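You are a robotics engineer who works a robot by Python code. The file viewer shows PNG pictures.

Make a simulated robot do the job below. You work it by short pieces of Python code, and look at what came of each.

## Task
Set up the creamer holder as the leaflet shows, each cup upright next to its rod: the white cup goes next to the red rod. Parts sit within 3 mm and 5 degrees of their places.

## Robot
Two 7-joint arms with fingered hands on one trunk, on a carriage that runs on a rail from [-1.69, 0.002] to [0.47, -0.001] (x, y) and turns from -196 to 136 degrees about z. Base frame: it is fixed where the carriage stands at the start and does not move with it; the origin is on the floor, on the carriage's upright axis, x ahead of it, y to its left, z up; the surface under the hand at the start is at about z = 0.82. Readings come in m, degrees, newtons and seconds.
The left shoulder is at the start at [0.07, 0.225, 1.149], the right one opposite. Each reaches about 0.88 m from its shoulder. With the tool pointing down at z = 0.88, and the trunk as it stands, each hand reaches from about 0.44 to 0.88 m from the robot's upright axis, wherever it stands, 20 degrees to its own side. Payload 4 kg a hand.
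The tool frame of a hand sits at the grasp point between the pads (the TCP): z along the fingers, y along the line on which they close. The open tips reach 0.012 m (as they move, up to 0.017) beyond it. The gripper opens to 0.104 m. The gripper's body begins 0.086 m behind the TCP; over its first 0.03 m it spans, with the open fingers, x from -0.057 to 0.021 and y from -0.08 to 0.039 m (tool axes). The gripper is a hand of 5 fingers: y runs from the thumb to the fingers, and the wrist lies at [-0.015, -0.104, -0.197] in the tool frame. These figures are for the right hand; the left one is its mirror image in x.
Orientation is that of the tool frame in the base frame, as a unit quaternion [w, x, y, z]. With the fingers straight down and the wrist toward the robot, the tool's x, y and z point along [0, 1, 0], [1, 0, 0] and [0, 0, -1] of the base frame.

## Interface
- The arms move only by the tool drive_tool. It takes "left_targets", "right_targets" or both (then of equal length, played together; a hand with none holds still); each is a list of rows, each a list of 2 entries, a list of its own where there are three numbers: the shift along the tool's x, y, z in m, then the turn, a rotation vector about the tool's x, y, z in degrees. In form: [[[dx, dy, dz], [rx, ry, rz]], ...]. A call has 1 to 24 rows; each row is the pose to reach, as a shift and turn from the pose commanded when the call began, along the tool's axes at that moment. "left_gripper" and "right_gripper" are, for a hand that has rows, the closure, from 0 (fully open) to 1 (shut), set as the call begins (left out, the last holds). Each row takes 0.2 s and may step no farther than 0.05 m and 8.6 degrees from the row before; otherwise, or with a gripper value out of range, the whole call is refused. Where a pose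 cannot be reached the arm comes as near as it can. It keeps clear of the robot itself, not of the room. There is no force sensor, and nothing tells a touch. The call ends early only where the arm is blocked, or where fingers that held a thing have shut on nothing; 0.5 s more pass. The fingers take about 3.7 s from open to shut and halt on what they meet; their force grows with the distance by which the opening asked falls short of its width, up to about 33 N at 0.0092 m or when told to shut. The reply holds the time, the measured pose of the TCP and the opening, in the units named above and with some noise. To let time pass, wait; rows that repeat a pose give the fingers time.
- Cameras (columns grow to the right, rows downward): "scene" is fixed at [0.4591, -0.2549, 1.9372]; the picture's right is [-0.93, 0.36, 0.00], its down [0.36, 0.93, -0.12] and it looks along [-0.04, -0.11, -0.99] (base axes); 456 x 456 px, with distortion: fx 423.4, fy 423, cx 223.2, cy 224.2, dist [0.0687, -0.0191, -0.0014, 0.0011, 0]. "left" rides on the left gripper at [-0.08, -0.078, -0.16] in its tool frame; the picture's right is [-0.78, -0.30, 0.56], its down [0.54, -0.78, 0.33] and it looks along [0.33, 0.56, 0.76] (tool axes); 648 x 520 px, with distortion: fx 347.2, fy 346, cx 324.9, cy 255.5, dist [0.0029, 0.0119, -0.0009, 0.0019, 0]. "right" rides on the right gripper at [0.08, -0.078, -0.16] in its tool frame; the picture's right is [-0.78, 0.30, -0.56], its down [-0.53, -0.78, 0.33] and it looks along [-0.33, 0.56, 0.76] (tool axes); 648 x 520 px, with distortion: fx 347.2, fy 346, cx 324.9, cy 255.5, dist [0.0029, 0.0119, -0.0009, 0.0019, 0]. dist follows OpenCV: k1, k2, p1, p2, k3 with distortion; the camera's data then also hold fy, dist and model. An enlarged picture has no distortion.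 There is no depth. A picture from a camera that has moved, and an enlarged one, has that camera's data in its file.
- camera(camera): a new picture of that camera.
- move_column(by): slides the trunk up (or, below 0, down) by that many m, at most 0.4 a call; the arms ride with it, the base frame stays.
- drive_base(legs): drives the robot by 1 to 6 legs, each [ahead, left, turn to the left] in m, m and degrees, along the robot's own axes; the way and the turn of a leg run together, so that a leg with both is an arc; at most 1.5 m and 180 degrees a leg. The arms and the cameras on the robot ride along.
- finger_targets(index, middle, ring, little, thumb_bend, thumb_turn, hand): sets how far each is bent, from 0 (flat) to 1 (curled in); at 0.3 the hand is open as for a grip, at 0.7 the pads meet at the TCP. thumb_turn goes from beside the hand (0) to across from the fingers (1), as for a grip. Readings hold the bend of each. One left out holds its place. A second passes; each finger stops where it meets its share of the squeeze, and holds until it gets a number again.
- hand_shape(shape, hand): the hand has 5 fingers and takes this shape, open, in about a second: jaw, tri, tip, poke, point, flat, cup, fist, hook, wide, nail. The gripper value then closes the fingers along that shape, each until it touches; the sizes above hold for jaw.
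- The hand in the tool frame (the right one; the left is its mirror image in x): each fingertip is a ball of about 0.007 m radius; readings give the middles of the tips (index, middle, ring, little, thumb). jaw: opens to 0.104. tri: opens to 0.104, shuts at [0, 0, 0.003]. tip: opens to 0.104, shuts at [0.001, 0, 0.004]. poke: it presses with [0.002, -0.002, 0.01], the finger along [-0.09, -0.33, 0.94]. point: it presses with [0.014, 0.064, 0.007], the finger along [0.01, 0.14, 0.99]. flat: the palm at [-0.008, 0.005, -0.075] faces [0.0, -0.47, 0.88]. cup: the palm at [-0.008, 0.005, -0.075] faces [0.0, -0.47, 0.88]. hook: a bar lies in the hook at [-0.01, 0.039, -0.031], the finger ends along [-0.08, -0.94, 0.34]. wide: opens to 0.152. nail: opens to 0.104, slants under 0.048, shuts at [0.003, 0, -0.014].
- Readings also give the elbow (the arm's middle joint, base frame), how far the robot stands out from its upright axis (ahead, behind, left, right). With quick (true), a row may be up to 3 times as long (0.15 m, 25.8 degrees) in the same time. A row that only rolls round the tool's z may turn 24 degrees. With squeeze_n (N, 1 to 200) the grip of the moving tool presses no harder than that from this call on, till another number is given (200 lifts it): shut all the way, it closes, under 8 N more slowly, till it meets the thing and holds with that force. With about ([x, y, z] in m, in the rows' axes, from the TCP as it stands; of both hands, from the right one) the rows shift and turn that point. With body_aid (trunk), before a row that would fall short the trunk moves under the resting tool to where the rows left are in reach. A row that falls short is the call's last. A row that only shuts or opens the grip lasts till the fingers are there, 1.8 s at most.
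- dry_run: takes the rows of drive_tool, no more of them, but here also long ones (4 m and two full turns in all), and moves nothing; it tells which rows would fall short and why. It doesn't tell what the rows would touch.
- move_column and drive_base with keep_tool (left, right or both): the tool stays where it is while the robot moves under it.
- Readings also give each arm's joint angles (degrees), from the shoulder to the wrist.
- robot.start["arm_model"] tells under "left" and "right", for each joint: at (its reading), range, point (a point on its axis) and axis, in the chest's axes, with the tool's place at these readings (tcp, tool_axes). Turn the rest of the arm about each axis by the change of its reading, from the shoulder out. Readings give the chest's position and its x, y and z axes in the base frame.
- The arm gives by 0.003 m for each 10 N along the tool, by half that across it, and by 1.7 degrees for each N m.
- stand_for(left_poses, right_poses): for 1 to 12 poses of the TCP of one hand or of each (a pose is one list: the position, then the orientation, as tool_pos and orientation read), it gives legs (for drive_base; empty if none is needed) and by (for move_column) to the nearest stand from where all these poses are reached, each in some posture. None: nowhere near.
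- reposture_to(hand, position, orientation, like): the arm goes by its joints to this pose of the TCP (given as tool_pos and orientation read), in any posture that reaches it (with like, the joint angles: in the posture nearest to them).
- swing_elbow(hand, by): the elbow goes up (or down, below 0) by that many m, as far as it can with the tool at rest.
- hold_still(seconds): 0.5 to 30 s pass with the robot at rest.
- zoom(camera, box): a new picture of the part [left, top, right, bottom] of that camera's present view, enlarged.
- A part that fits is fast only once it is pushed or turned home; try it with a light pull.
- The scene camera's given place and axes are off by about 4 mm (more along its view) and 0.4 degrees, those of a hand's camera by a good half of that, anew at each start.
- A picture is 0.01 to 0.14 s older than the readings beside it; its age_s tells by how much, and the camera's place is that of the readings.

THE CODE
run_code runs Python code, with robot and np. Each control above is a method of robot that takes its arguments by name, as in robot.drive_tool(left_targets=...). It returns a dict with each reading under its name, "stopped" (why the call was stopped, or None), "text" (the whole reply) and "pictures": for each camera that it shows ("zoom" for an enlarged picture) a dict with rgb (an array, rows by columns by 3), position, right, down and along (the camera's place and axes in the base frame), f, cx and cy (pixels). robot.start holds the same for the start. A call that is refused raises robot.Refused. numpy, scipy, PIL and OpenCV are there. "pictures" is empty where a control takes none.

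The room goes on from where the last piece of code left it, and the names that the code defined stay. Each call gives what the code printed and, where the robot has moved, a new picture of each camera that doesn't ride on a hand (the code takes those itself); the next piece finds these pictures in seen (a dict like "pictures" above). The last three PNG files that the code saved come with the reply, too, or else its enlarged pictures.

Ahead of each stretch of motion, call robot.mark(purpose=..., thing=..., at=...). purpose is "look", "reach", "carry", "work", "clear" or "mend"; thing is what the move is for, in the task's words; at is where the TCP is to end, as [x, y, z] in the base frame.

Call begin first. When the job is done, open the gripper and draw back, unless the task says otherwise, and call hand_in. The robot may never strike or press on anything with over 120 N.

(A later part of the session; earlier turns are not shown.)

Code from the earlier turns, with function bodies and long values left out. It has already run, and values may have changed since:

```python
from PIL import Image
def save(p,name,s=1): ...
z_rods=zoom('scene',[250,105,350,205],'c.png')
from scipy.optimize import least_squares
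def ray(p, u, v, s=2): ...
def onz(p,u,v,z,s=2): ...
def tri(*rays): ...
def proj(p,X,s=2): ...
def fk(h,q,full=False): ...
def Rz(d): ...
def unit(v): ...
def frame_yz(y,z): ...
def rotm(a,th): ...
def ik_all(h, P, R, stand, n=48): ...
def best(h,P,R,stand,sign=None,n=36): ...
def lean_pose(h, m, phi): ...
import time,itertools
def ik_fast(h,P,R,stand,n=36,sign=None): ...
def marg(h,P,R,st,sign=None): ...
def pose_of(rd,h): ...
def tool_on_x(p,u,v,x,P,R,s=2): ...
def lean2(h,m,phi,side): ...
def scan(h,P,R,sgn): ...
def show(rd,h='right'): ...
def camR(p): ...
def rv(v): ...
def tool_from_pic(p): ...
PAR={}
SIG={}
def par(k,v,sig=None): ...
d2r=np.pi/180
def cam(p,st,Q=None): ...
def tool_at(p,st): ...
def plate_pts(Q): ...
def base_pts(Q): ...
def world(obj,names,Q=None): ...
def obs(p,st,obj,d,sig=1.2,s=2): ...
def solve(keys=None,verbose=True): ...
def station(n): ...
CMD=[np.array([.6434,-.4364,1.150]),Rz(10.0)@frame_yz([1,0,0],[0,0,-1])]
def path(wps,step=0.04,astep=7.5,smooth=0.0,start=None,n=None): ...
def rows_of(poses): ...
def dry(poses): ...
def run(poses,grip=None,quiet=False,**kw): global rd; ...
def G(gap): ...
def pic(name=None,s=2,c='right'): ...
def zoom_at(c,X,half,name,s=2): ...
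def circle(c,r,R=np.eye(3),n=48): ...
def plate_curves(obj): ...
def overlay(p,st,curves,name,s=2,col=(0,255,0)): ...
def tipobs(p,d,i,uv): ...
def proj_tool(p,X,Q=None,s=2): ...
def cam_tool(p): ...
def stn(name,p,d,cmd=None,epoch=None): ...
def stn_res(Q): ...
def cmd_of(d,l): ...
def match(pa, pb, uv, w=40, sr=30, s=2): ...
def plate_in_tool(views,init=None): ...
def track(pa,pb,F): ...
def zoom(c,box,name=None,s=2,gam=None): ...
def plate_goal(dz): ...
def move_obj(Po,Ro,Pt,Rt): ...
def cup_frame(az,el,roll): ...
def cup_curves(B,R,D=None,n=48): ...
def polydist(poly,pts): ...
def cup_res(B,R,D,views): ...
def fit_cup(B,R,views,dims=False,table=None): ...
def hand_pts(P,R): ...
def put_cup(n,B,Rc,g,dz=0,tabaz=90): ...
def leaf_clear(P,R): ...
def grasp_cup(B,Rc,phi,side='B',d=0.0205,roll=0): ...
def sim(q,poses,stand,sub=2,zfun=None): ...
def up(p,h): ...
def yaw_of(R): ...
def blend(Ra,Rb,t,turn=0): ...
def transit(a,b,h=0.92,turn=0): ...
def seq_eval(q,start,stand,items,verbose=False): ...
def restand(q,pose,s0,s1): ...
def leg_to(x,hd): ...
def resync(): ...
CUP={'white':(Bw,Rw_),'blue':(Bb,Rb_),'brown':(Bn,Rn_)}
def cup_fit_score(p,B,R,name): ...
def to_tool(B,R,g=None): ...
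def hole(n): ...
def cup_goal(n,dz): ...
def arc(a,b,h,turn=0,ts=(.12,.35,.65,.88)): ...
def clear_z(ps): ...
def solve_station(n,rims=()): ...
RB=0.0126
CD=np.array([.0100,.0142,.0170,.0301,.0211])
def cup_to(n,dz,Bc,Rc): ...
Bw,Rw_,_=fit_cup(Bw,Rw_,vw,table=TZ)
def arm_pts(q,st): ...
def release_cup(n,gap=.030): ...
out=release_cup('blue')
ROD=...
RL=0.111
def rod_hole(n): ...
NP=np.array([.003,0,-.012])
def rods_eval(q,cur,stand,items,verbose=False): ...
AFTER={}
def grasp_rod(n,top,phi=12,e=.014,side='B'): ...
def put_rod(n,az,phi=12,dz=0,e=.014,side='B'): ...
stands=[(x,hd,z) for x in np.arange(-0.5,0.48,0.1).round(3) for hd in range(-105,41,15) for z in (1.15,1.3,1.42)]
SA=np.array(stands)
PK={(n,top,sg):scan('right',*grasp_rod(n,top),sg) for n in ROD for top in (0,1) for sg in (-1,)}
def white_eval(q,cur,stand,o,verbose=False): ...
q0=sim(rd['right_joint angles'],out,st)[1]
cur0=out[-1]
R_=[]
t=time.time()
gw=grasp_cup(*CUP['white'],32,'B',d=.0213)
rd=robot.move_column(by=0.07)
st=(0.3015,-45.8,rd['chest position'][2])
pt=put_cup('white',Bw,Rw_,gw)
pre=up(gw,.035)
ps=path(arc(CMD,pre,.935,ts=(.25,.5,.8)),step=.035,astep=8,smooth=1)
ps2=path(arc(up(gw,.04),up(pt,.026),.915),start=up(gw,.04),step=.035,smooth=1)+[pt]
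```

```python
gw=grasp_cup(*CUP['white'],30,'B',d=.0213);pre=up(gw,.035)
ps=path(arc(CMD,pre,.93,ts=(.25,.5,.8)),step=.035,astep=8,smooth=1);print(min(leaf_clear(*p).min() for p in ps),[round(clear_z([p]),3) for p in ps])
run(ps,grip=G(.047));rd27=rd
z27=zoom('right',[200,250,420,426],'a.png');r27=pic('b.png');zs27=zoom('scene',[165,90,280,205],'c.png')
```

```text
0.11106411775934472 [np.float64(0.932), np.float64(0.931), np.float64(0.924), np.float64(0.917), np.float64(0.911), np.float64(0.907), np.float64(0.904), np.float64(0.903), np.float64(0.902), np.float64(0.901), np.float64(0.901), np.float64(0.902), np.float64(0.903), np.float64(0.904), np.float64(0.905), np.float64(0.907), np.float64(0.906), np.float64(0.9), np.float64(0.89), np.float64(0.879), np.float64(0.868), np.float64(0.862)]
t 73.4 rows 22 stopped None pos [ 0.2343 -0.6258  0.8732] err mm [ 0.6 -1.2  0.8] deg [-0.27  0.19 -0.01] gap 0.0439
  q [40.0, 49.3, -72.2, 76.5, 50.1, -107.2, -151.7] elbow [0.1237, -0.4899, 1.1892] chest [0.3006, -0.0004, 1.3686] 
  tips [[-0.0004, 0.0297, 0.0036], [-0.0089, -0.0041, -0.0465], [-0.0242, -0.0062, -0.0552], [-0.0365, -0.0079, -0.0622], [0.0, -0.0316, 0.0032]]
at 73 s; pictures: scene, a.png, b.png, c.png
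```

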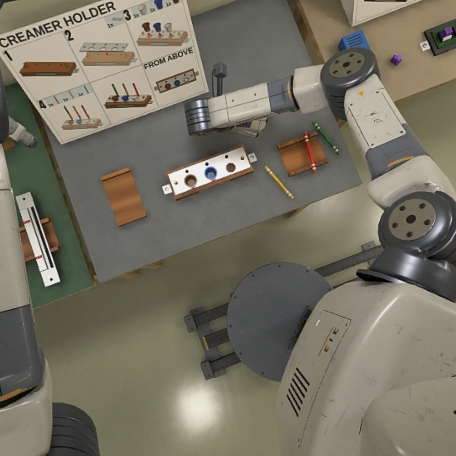

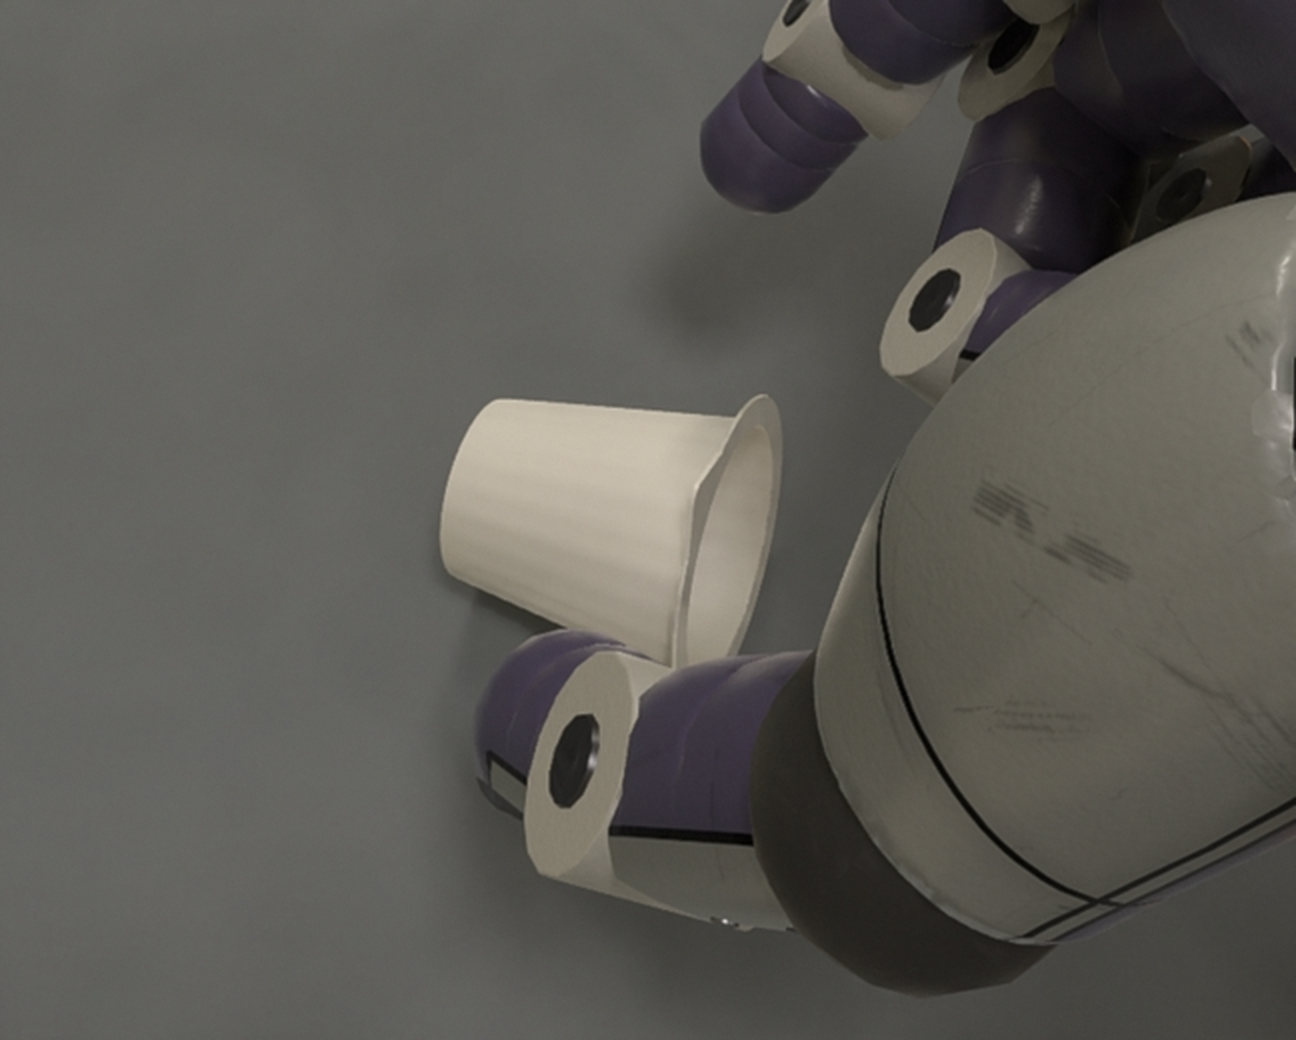

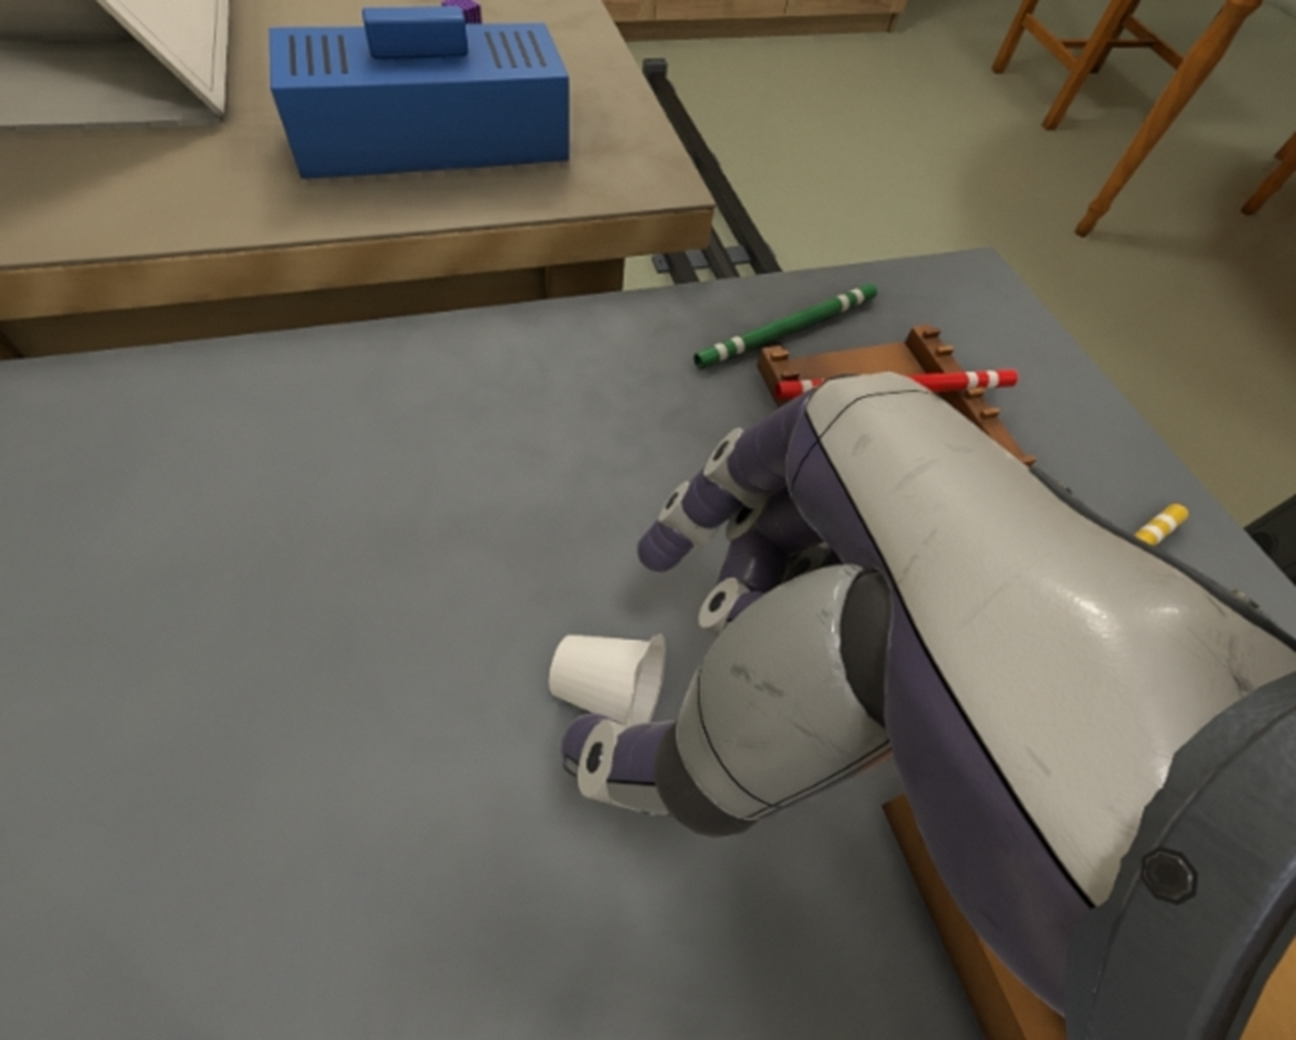

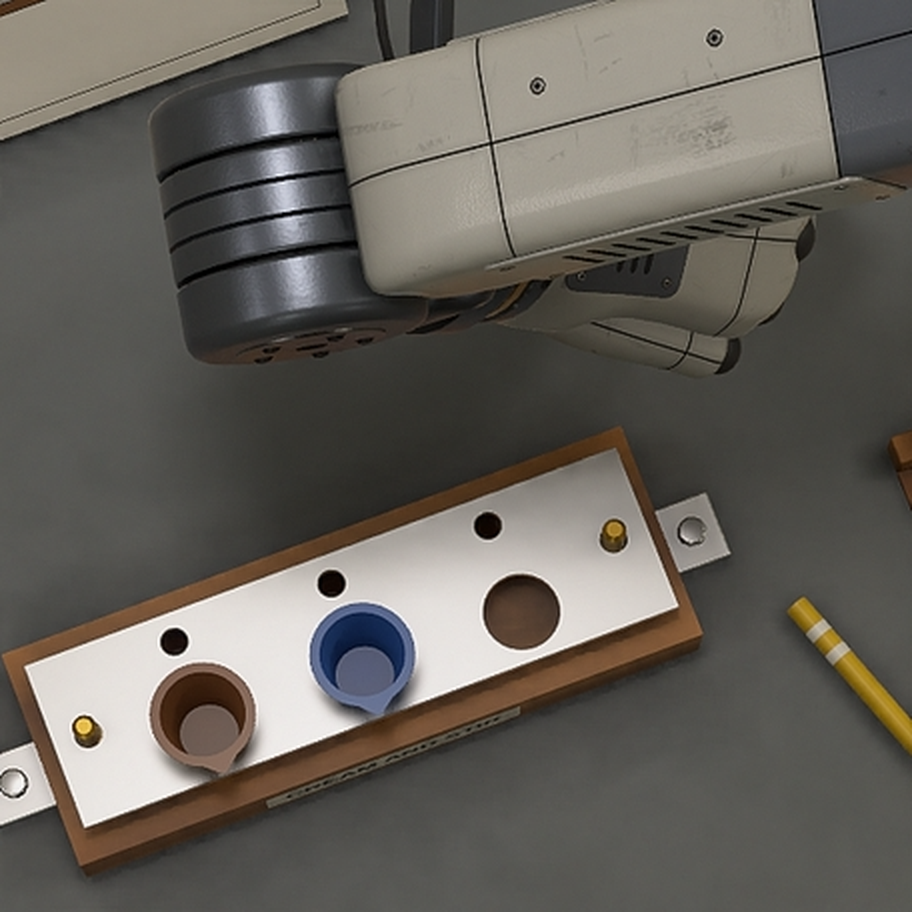

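```python
z27r=zoom('right',[335,110,525,262],'b.png')
stn('27',z27,rd27,tuple(CMD),'d')
o27=dict(bottom=[(485,406),(456,455),(441,525),(446,565)],flange=[(762,394),(779,415),(781,470),(765,570),(742,640),(745,407)],side=[(530,401),(710,415),(480,590),(550,621)],tab=(692,491))
def res(x):
    Q=dict(PAR);Q['st_27']=x;return np.r_[cup_res(Bw,Rw_,CD,[(cam(z27,'27',Q),o27)])/2.5,x/SIG['st_27'],(tool_from_pic(z27)[0]+x[:3]-rd27['right_tool_pos'])/.0008]
o=least_squares(res,np.zeros(6),x_scale=1e-3);PAR['st_27']=o.x;BIAS=tool_at(z27,'27')[0]-CMD[0];print(o.fun.round(1),BIAS)
if np.linalg.norm(BIAS)<.004:
    run(path([(gw[0]-BIAS+gw[1][:,1]*.0005,gw[1])],step=.018))
z28=zoom('right',[228,243,414,393],'a.png')
```

```text
[ 1.   0.7  0.3 -0.3 -0.2  0.7  0.5  0.4 -0.3 -0.6  0.9  0.1  0.1  0.4  0.6 -1.1  0.5  0.4 -0.2 -0.  -0.1  0.2 -1.1  0.6 -0.3] [-0.0003 -0.0007  0.0005]
t 74.4 rows 3 stopped None pos [ 0.234 -0.624  0.838] err mm [ 0.4 -0.4  1.1] deg [-0.45  0.23 -0.09] gap 0.0439
  q [38.5, 45.4, -73.2, 69.3, 48.4, -102.7, -152.6] elbow [0.1334, -0.4829, 1.1736] chest [0.3004, -0.0003, 1.3687] 
  tips [[-0.0004, 0.0297, 0.0036], [-0.0089, -0.0041, -0.0465], [-0.0242, -0.0062, -0.0552], [-0.0365, -0.0079, -0.0622], [0.0, -0.0316, 0.0032]]
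at 74 s; pictures: scene, b.png, a.png
```

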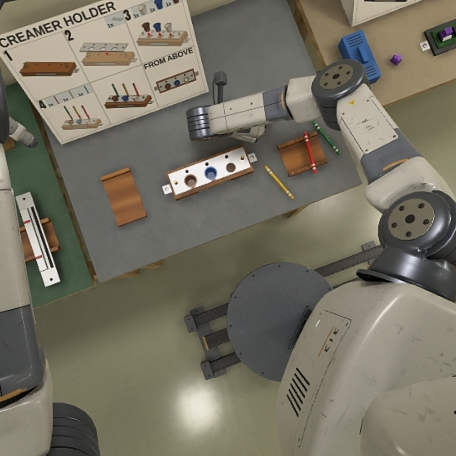

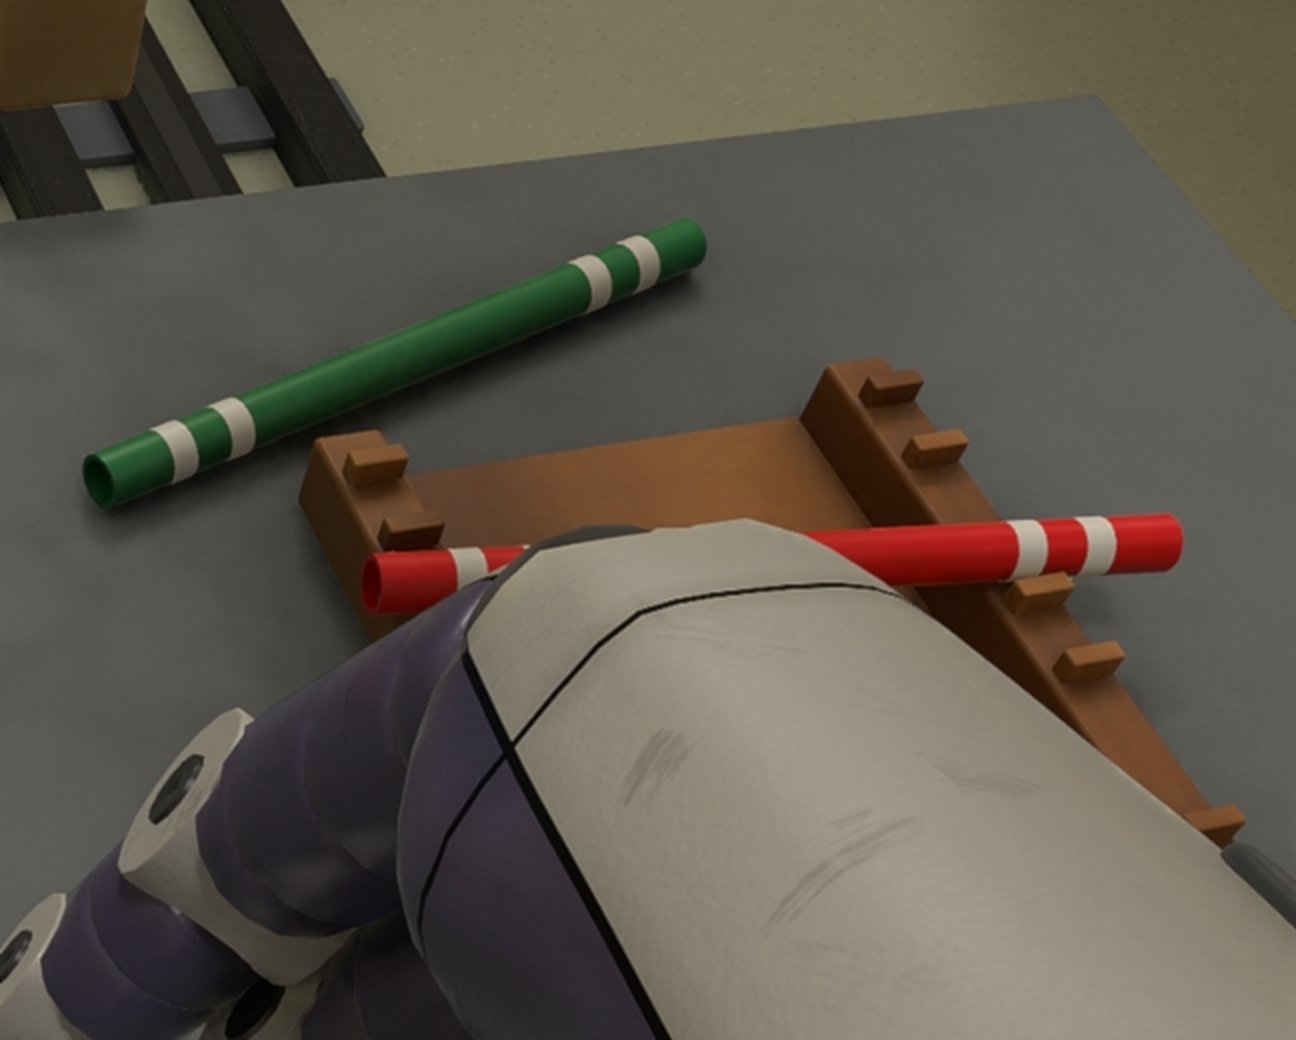

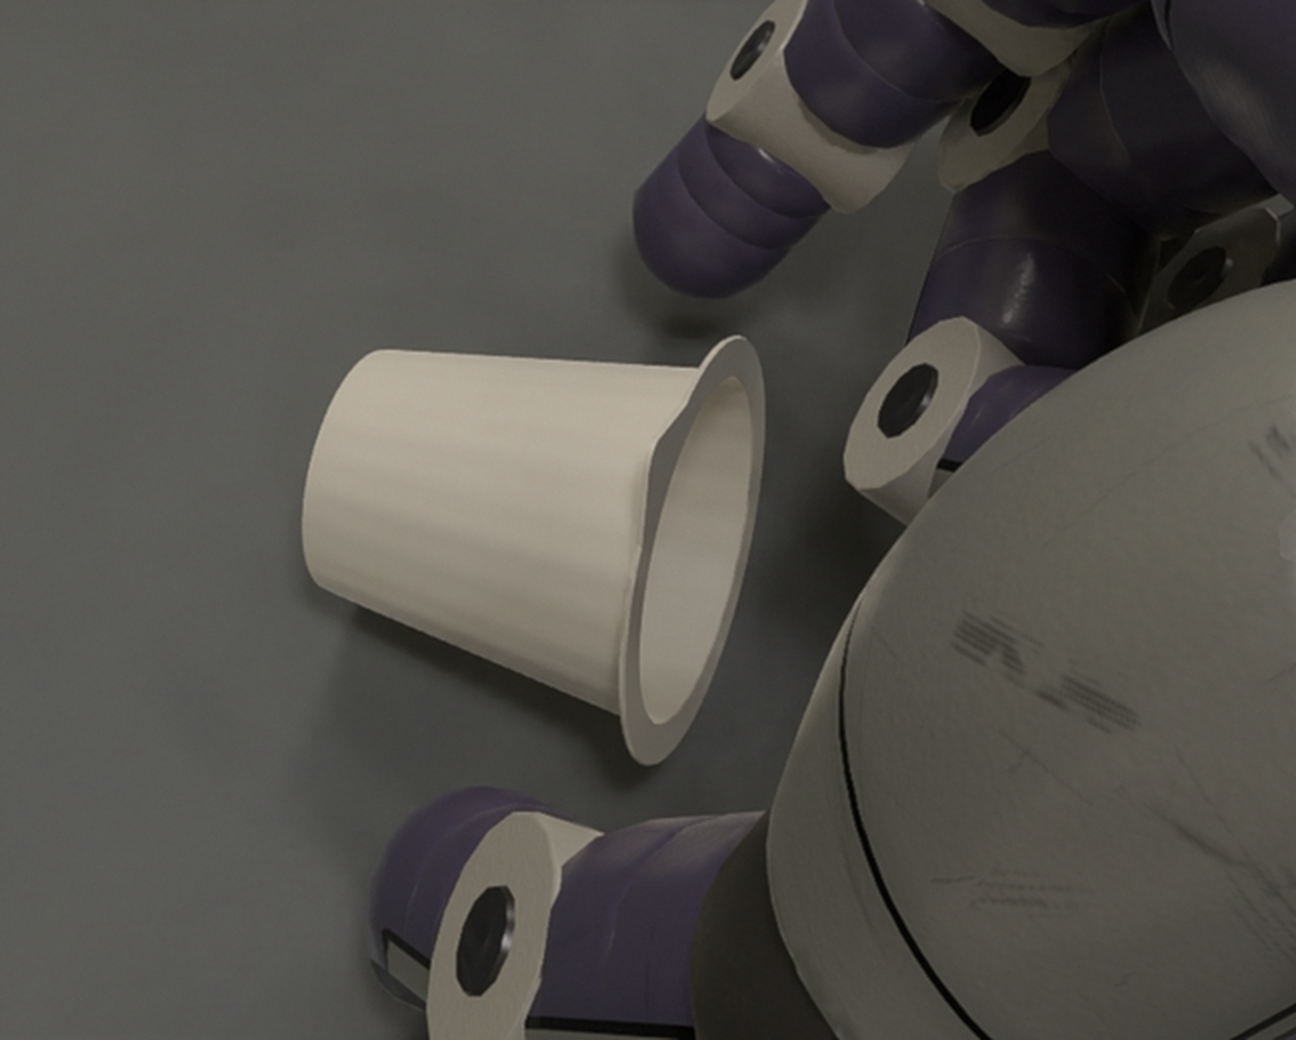

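```python
Bt,Rt,_=fit_cup(*to_tool(Bw,Rw_),[(cam_tool(z28),dict(bottom=[(365,357),(325,420),(302,515),(311,574)],flange=[(738,335),(758,360),(765,420),(752,540),(705,695),(648,766),(622,725)],side=[(420,351),(670,366),(360,607),(590,702)],tab=(650,458)))])
ap=Bt+Rt[:,2]*.0213;print('axis point',ap)
if abs(ap[0]-.0005)<.0025 and abs(ap[2]-.0035)<.003:
    run([tuple(CMD)],grip=1.0,squeeze_n=3)
    if 0.014<rd['right_finger_gap']<0.025:
        robot.mark(purpose='carry',thing='white cup',at=put_cup('white',Bw,Rw_,gw)[0].round(4).tolist())
        run(path([up(CMD,.04)],step=.016))
    z29=zoom('right',[228,243,414,393],'a.png')
```

```text
rms 1.31 B [ 0.0166 -0.0013  0.0164] axis [-0.7209 -0.0104 -0.693 ] tab [ 0.685  -0.1629 -0.7101] low 0.0092 -0.0164 []
axis point [ 0.0012 -0.0015  0.0017]
t 76.0 rows 1 stopped None pos [ 0.234  -0.6241  0.8382] err mm [ 0.4 -0.5  1.3] deg [-0.37  0.14  0.02] gap 0.0195
  q [38.5, 45.5, -73.1, 69.5, 48.4, -102.7, -152.6] elbow [0.1334, -0.4829, 1.1736] chest [0.3004, -0.0003, 1.3687] 
  tips [[-0.0003, 0.0179, 0.0041], [-0.0082, -0.0042, -0.051], [-0.0248, -0.007, -0.0589], [-0.0357, -0.0082, -0.0653], [0.0, -0.0179, 0.0035]]
t 77.2 rows 4 stopped None pos [ 0.2337 -0.6248  0.8778] err mm [ 0.1 -1.2  0.9] deg [-0.37  0.14  0.02] gap 0.0181
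  q [42.6, 50.3, -76.2, 77.3, 52.8, -106.1, -150.2] elbow [0.1215, -0.4953, 1.2012] chest [0.3004, -0.0004, 1.369] 
  tips [[-0.0003, 0.0179, 0.0041], [-0.0081, -0.0036, -0.0531], [-0.0245, -0.0062, -0.0606], [-0.0374, -0.0065, -0.0659], [0.0, -0.0179, 0.0035]]
at 77 s; pictures: scene, a.png
```

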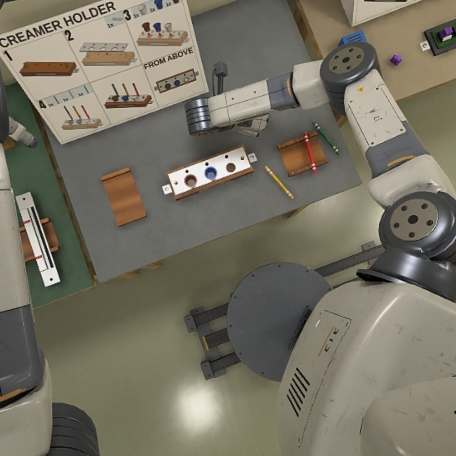

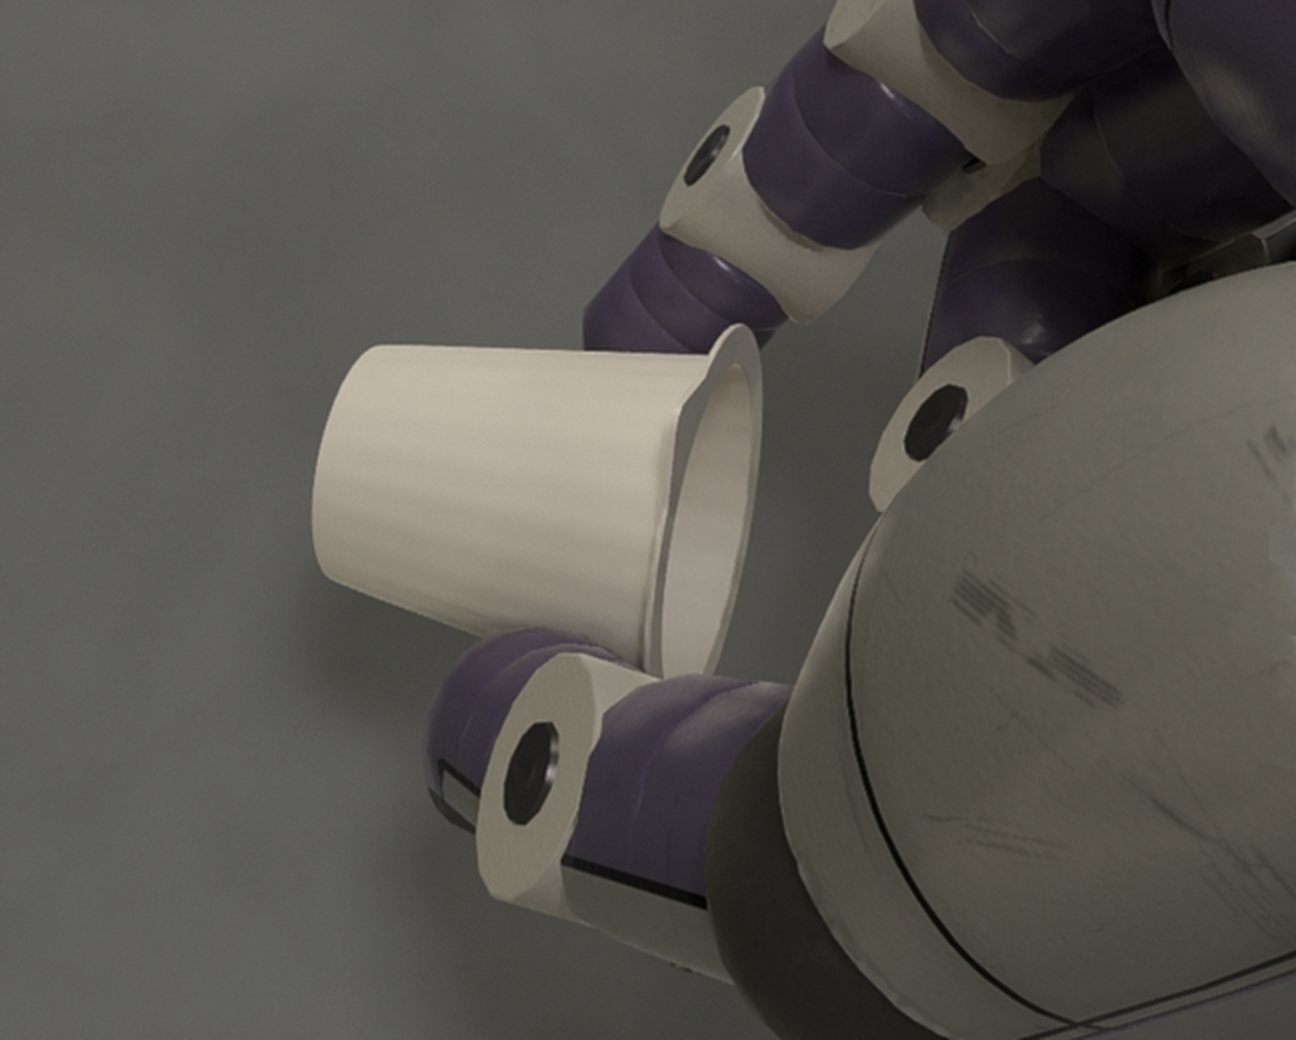

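```python
Bt,Rt,_=fit_cup(Bt,Rt,[(cam_tool(z29),dict(bottom=[(364,352),(330,420),(312,505),(319,566)],flange=[(738,323),(756,345),(762,410),(750,530),(722,650)],side=[(420,346),(560,350),(690,354),(360,594),(460,628)],tab=(678,413)))])
print('axis point',Bt+Rt[:,2]*.0213)
tg=cup_goal('white',.026);fin=cup_goal('white',0);print(tg[0],yaw_of(tg[1]))
ps=path(arc(CMD,tg,.915,ts=(.15,.4,.7,.92)),step=.03,astep=8,smooth=1);print(len(ps),[round(float(clear_z([p])),3) for p in ps],[round(float((p[0]+p[1]@Bt)[2]),3) for p in ps]);d=dry(ps+[fin])
if 'every row is in reach' in d['text']:
    run(ps);rd30=rd
    z30=zoom('right',[150,200,450,440],'a.png',gam=.9);r30=pic('b.png');zs30=zoom('scene',[180,128,256,204],'c.png')
```

```text
rms 1.50 B [ 0.0164 -0.0006  0.0166] axis [-0.7401  0.0346 -0.6716] tab [ 0.6699 -0.0503 -0.7407] low 0.0092 -0.0159 []
axis point [0.0006 0.0001 0.0023]
[ 0.3442 -0.5028  0.8902] (np.float64(-3.764090662577908), array([-0.8342,  0.0158,  0.    ]))
21 [0.872, 0.882, 0.89, 0.894, 0.895, 0.893, 0.891, 0.89, 0.889, 0.889, 0.889, 0.889, 0.89, 0.891, 0.892, 0.894, 0.896, 0.897, 0.894, 0.886, 0.879] [0.877, 0.889, 0.9, 0.906, 0.907, 0.907, 0.906, 0.905, 0.903, 0.902, 0.9, 0.899, 0.898, 0.896, 0.895, 0.894, 0.893, 0.891, 0.885, 0.874, 0.867]
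every row is in reach
right fingertips at the last pose, as now bent (base frame): [[0.362, -0.508, 0.862], [0.34, -0.47, 0.906], [0.338, -0.476, 0.923], [0.336, -0.479, 0.936], [0.326, -0.505, 0.862]]
t 82.0 rows 21 stopped None pos [ 0.344  -0.5041  0.8889] err mm [-0.2 -1.3 -1.3] deg [-0.19 -0.03  0.14] gap 0.0182
  q [-25.6, 50.1, -26.5, 117.6, -38.6, -38.3, 24.2] elbow [-0.049, -0.3299, 1.1563] chest [0.3004, -0.0007, 1.3683] 
  tips [[-0.0003, 0.0179, 0.0041], [-0.0081, -0.0036, -0.0531], [-0.0245, -0.0062, -0.0606], [-0.0374, -0.0065, -0.0659], [0.0, -0.0179, 0.0035]]
at 82 s; pictures: scene, a.png, b.png, c.png
```

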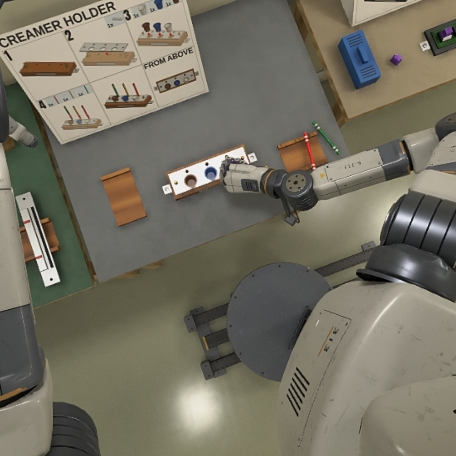

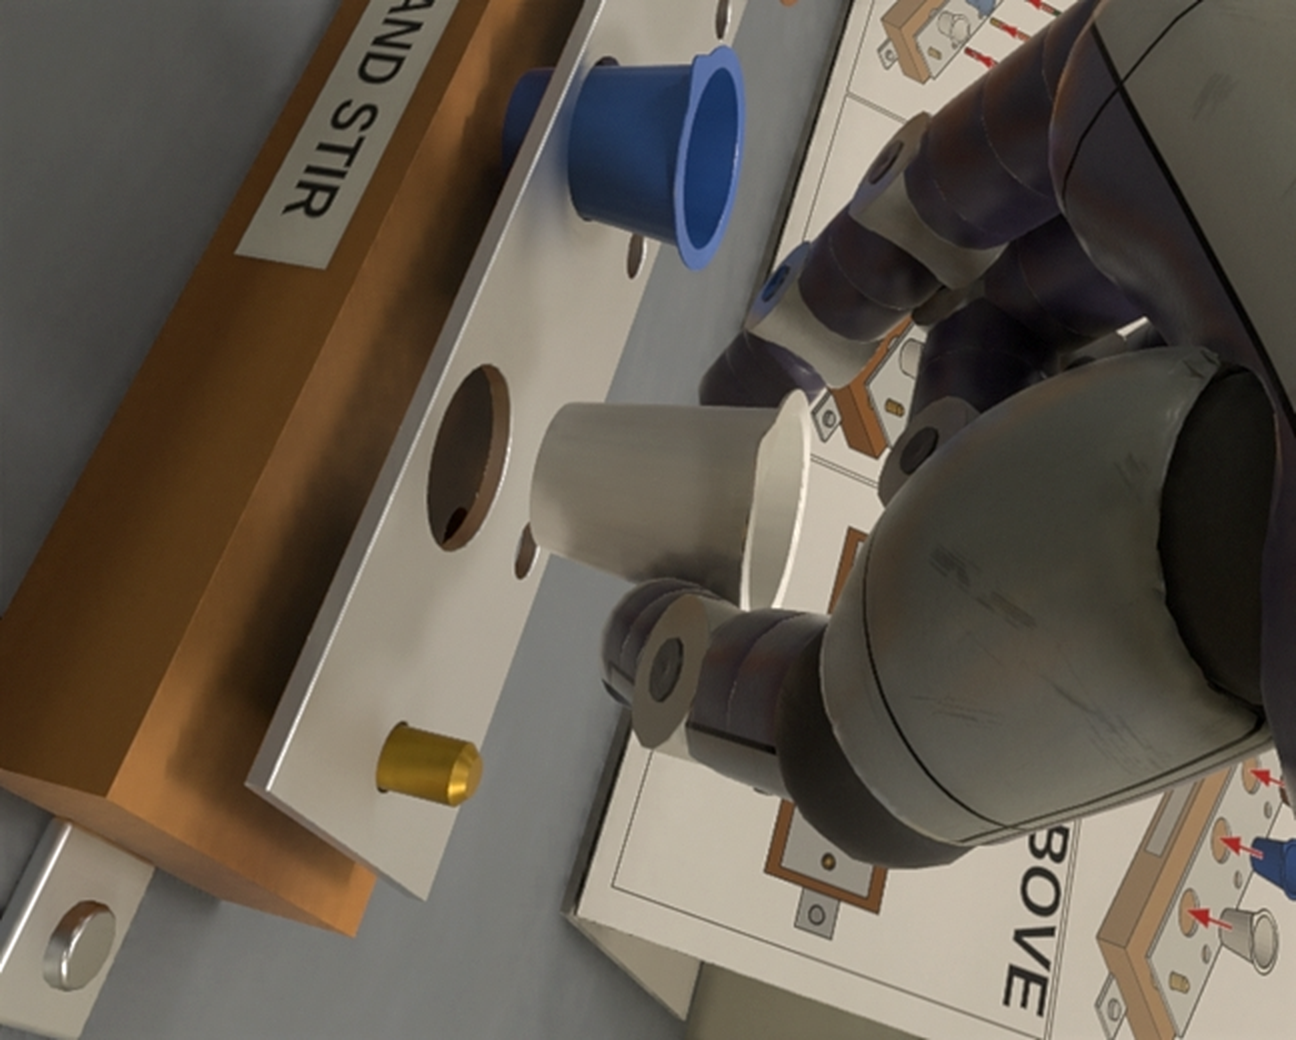

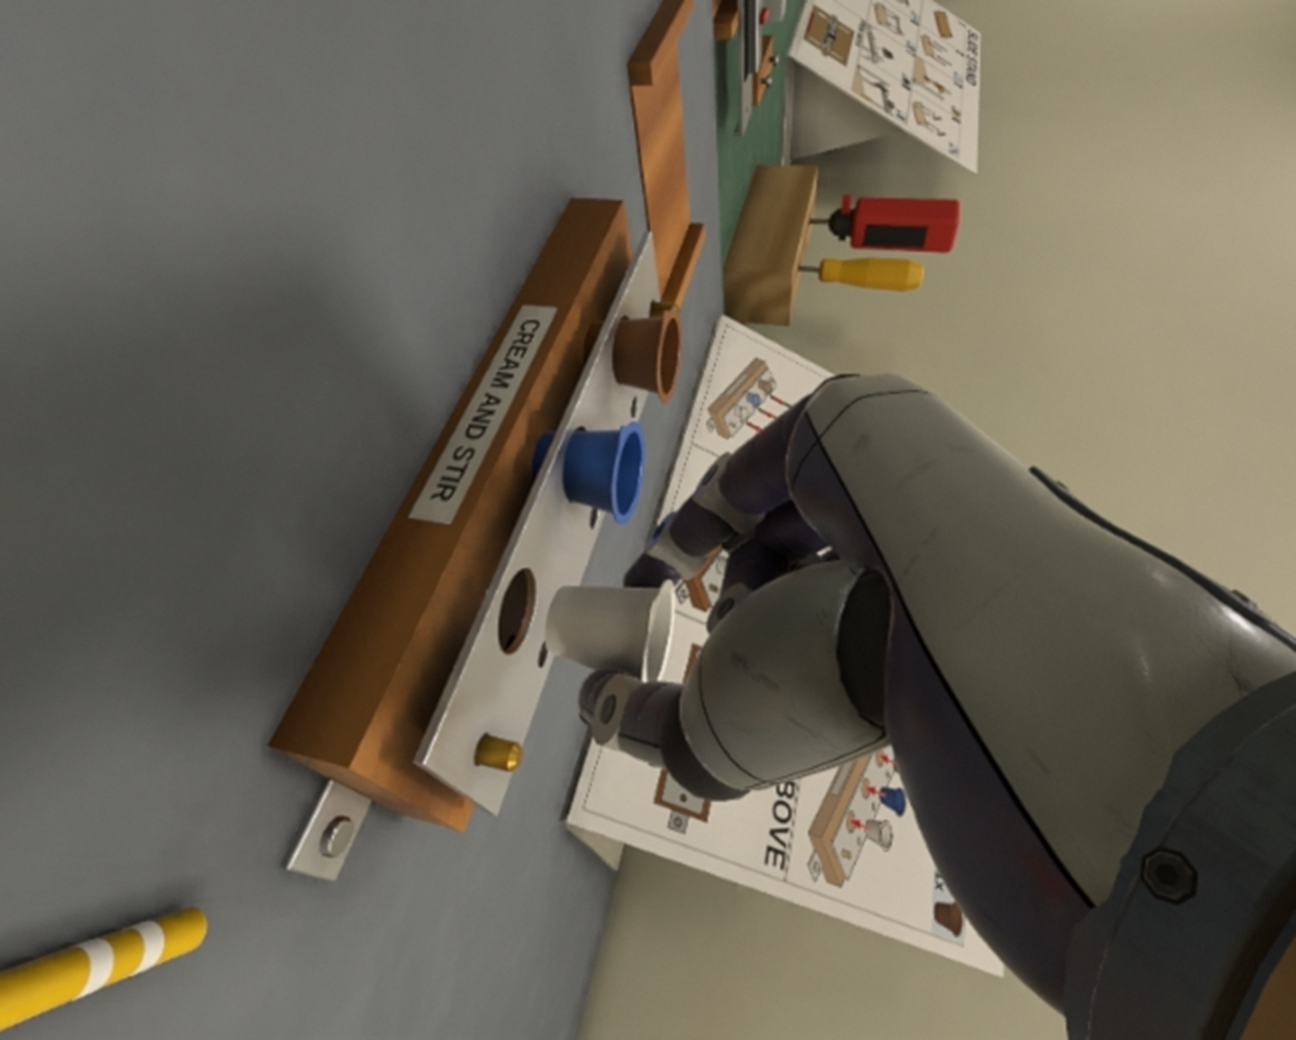

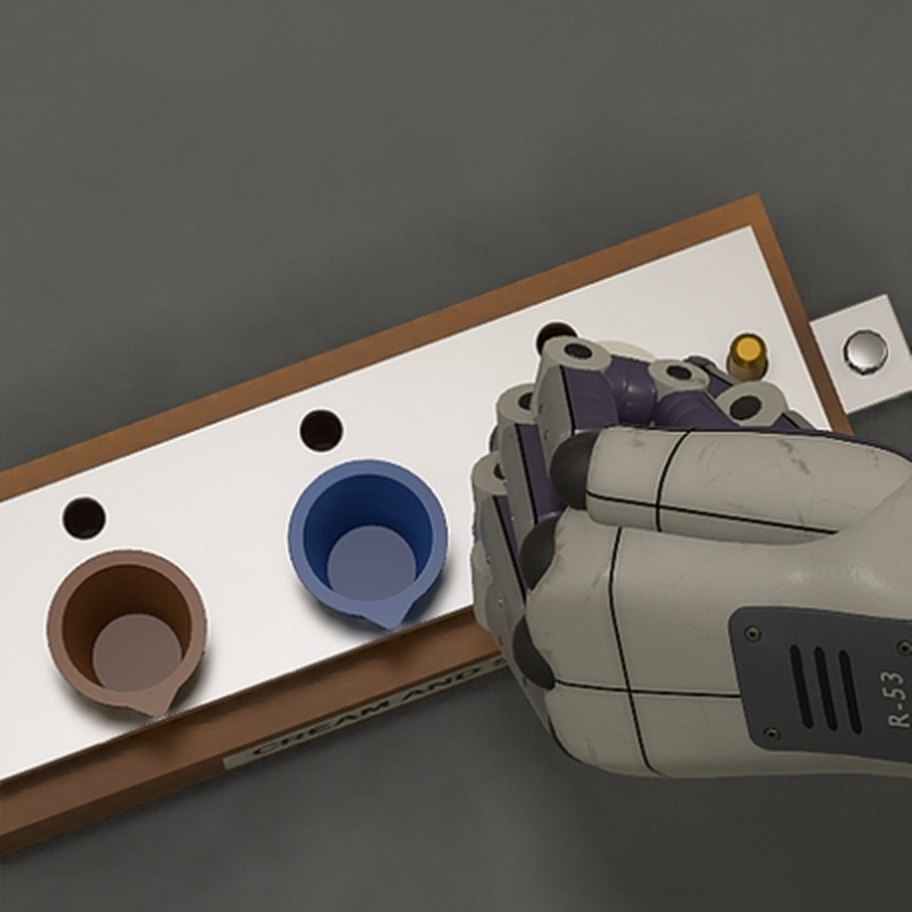

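```python
stn('30',z30,rd30,tuple(CMD),'d')
obs(z30,'30','plate5',dict(c2=(269,793),c1=(428,902),s1=(526,551),s2=(636,254)),sig=2);obs(z30,'30','base',dict(b3=(106,798),b2=(356,939),pin2=(471,775)),sig=2);obs(r30,'30','base',dict(b4=(623,201)));obs(r30,'30','free',dict(lab1=(558,307),lab2=(523,305)))
solve_station('30',[(z30,'big1',RB,[(491,364),(448,551),(427,485),(512,420)])])
P,R=tool_at(z30,'30')
v30=[(cam(z30,'30'),dict(bottom=[(563,407),(540,450),(530,500),(534,538)],flange=[(798,389),(808,405),(811,440),(803,520),(785,595)],side=[(600,403),(690,406),(765,407),(560,556),(625,579)],tab=(760,446))),
 (cam(zs30,'scene'),dict(flange=[(612,340),(632,345),(652,355)],w=1.5))]
fit_cup(P+R@Bt,R@Rt,v30[:1]);Bc,Rc,_=fit_cup(P+R@Bt,R@Rt,v30)
print('bottom-hole',Bc-hole('white'),'top-hole',Bc+Rc[:,2]*.03-hole('white'))
overlay(zs30,'scene',[cup_curves(Bc,Rc)[2]],'a.png',s=6);Image.open('a.png').crop((1400,850,2400,1650)).save('a.png')
```

```text
station [ 0.0003 -0.0003 -0.0004  0.     -0.0002 -0.0002] res [-0.1 -1.1 -0.5 -0.2  0.9 -0.4  0.1 -0.9 -0.1  0.1 -1.1 -0.2  1.4  1.3 -0.2 -0.7  0.2  1.7  0.1  0.9  0.1 -0.3  0.3  0.5  0.3 -0.4 -0.4  0.  -0.2 -0.2  0.
 -0.6  0.6] tool-cmd [-0.0001 -0.0017 -0.0009]
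rms 1.21 B [ 0.3445 -0.5062  0.8661] axis [-0.0052 -0.0024  1.    ] tab [-0.0092  1.      0.0023] low 0.866 0.8957 []
rms 1.55 B [ 0.3442 -0.5056  0.8662] axis [-0.0007 -0.0029  1.    ] tab [-0.017   0.9999  0.0029] low 0.8662 0.8959 []
bottom-hole [ 0.0002 -0.0007  0.0127] top-hole [ 0.0002 -0.0008  0.0427]
at 82 s; pictures: a.png
```

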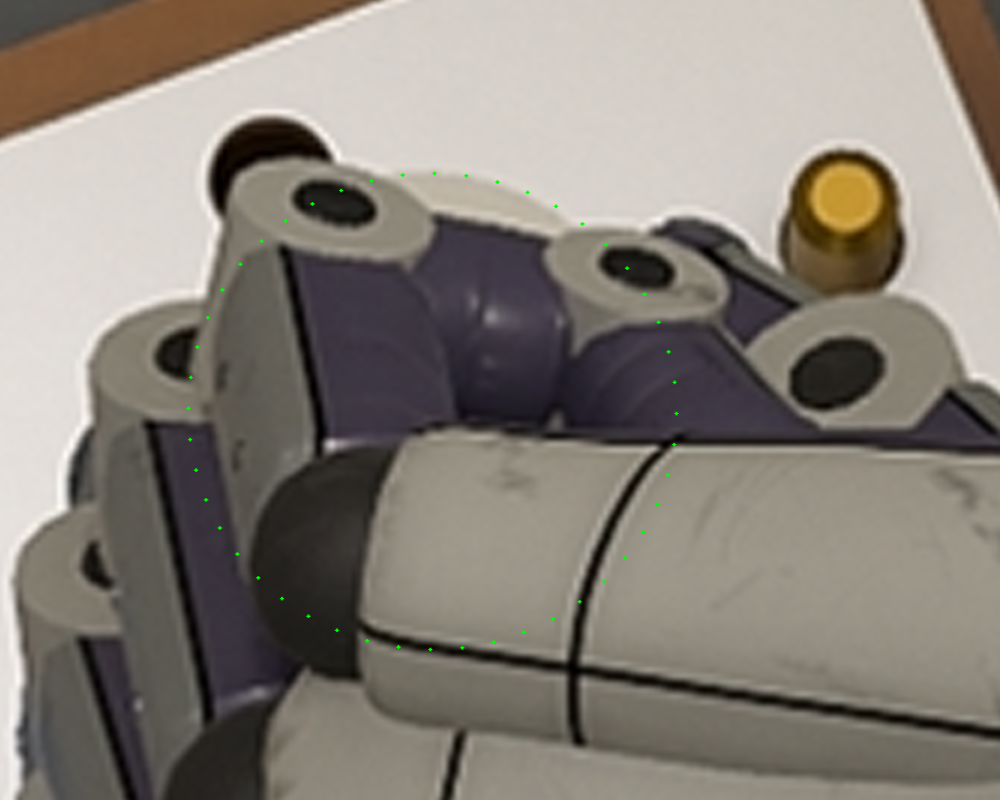

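```python
run([cup_to('white',z,Bc,Rc) for z in (.021,.015,.009,.004,.0012)])
z31=zoom('right',[190,200,440,400],'a.png',gam=.85)
```

```text
t 83.3 rows 5 stopped None pos [ 0.3448 -0.503   0.8655] err mm [ 0.8 -1.  -1.2] deg [ 0.1  -0.06  0.14] gap 0.0182
  q [-25.0, 46.1, -26.9, 113.1, -42.2, -36.4, 25.5] elbow [-0.0406, -0.3123, 1.1417] chest [0.3004, -0.0003, 1.3683] 
  tips [[-0.0003, 0.0179, 0.0041], [-0.0081, -0.0036, -0.0531], [-0.0245, -0.0062, -0.0606], [-0.0374, -0.0065, -0.0659], [0.0, -0.0179, 0.0035]]
at 83 s; pictures: scene, a.png
```

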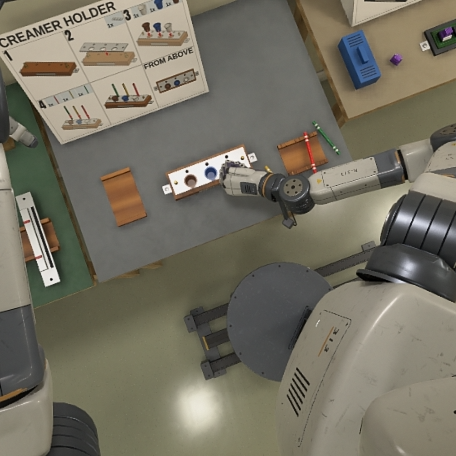

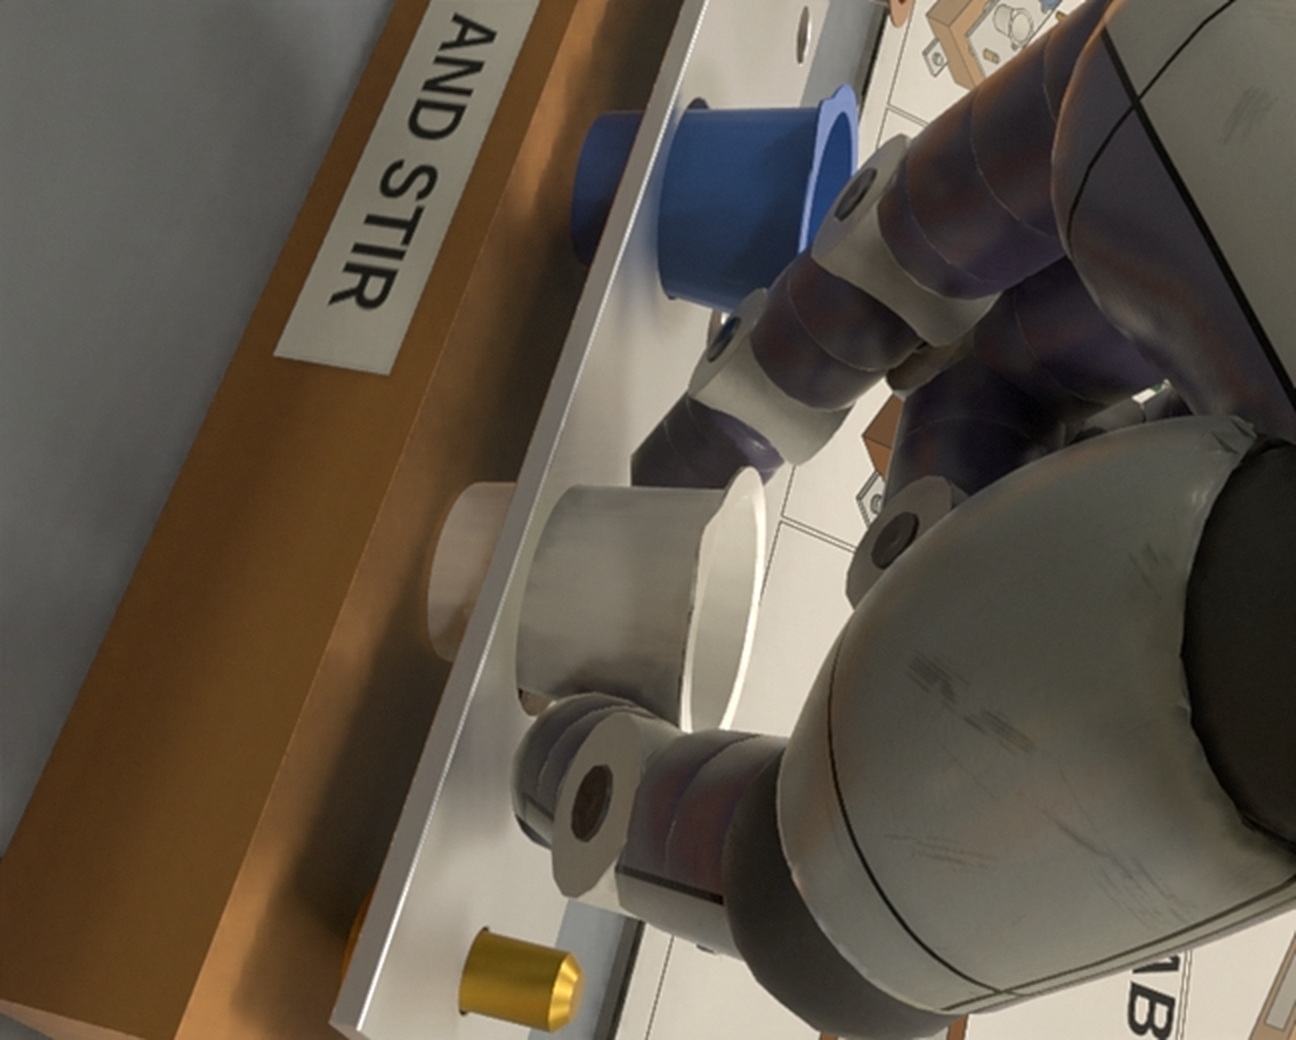

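```python
P,R=CMD;f=unit(-R[:,2]*[1,1,0]);P=P+[-.0008,0,0]
robot.mark(purpose='clear',thing='white cup',at=(P+f*.026+[0,0,.045]).round(4).tolist())
run([(P,R)]*2,grip=G(.030))
out=[(P+f*a+[0,0,b],R) for a,b in ((.005,.001),(.013,.004),(.021,.014),(.025,.031),(.026,.045))]
z32=zoom('right',[190,200,440,400],'a.png',gam=.85)
c27=cam(z27r,'27');cz=cam(z_rods,'scene')
for k,a,b in (('g0',(577,155),(99,480)),('g1',(811,446),(694,242)),('r0',(502,250),(373,584)),('r1',(596,617),(1173,542))): print(k,tri(ray(cz,*a),ray(c27,*b)))
q0=sim(rd['right_joint angles'],out,st)[1];cur0=out[-1];R_=[]
for s1 in [(x,hd,z) for x in (0,.1,.2,.3015,.4) for hd in (-60,-45.8,-30,-15,0) for z in (1.2,1.3,st[2])]:
    w0,q=restand(q0,cur0,st,s1)
    if w0<2: continue
    for az in (175,185,195):
        w,_,_=rods_eval(q,cur0,s1,[(n,0,az) for n in ('green','yellow','red')]);R_.append((round(float(w),1),round(w0),s1,az))
R_.sort(reverse=True)
for r_ in R_[:12]: print(r_)
print([r_ for r_ in R_ if r_[2][:2]==st[:2]])
```

```text
t 84.9 rows 2 stopped None pos [ 0.3432 -0.5027  0.8665] err mm [ 0.  -0.7 -0.2] deg [ 0.1  -0.06  0.14] gap 0.0275
  q [-25.2, 46.2, -26.7, 113.2, -42.3, -36.2, 25.7] elbow [-0.0431, -0.313, 1.1434] chest [0.3004, -0.0003, 1.3683] 
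  tips [[0.0002, 0.0227, 0.0039], [-0.0096, -0.0034, -0.0483], [-0.0248, -0.007, -0.0558], [-0.0368, -0.0082, -0.0616], [-0.0005, -0.0231, 0.004]]
g0 (array([ 0.088 , -0.5494,  0.8228]), [0.0002, 0.0002])
g1 (array([ 0.0584, -0.4425,  0.8245]), [0.0001, 0.0001])
r0 (array([ 0.1241, -0.527 ,  0.8354]), [0.0003, 0.0003])
r1 (array([ 0.1401, -0.416 ,  0.8363]), [0.0001, 0.0001])
(27.0, 22, (0.2, -60, 1.3703), 185)
(23.7, 23, (0.1, -60, 1.3703), 185)
(20.8, 20, (0.1, -60, 1.3), 195)
(19.3, 22, (0.1, -45.8, 1.3703), 185)
(18.8, 23, (0.1, -60, 1.3703), 195)
(18.2, 23, (0, -45.8, 1.3703), 185)
(17.9, 22, (0.2, -60, 1.3703), 175)
(15.7, 23, (0, -45.8, 1.3703), 195)
(15.5, 22, (0, -30, 1.3703), 185)
(15.0, 22, (0.2, -60, 1.3703), 195)
(14.6, 21, (0, -45.8, 1.3), 195)
(12.0, 20, (0.1, -45.8, 1.3), 185)
[(-1.0, 20, (0.3015, -45.8, 1.3703), 195), (-1.0, 20, (0.3015, -45.8, 1.3703), 185), (-1.0, 20, (0.3015, -45.8, 1.3703), 175), (-1.0, 8, (0.3015, -45.8, 1.3), 195), (-1.0, 8, (0.3015, -45.8, 1.3), 185), (-1.0, 8, (0.3015, -45.8, 1.3), 175)]
at 85 s; pictures: scene, a.png
```

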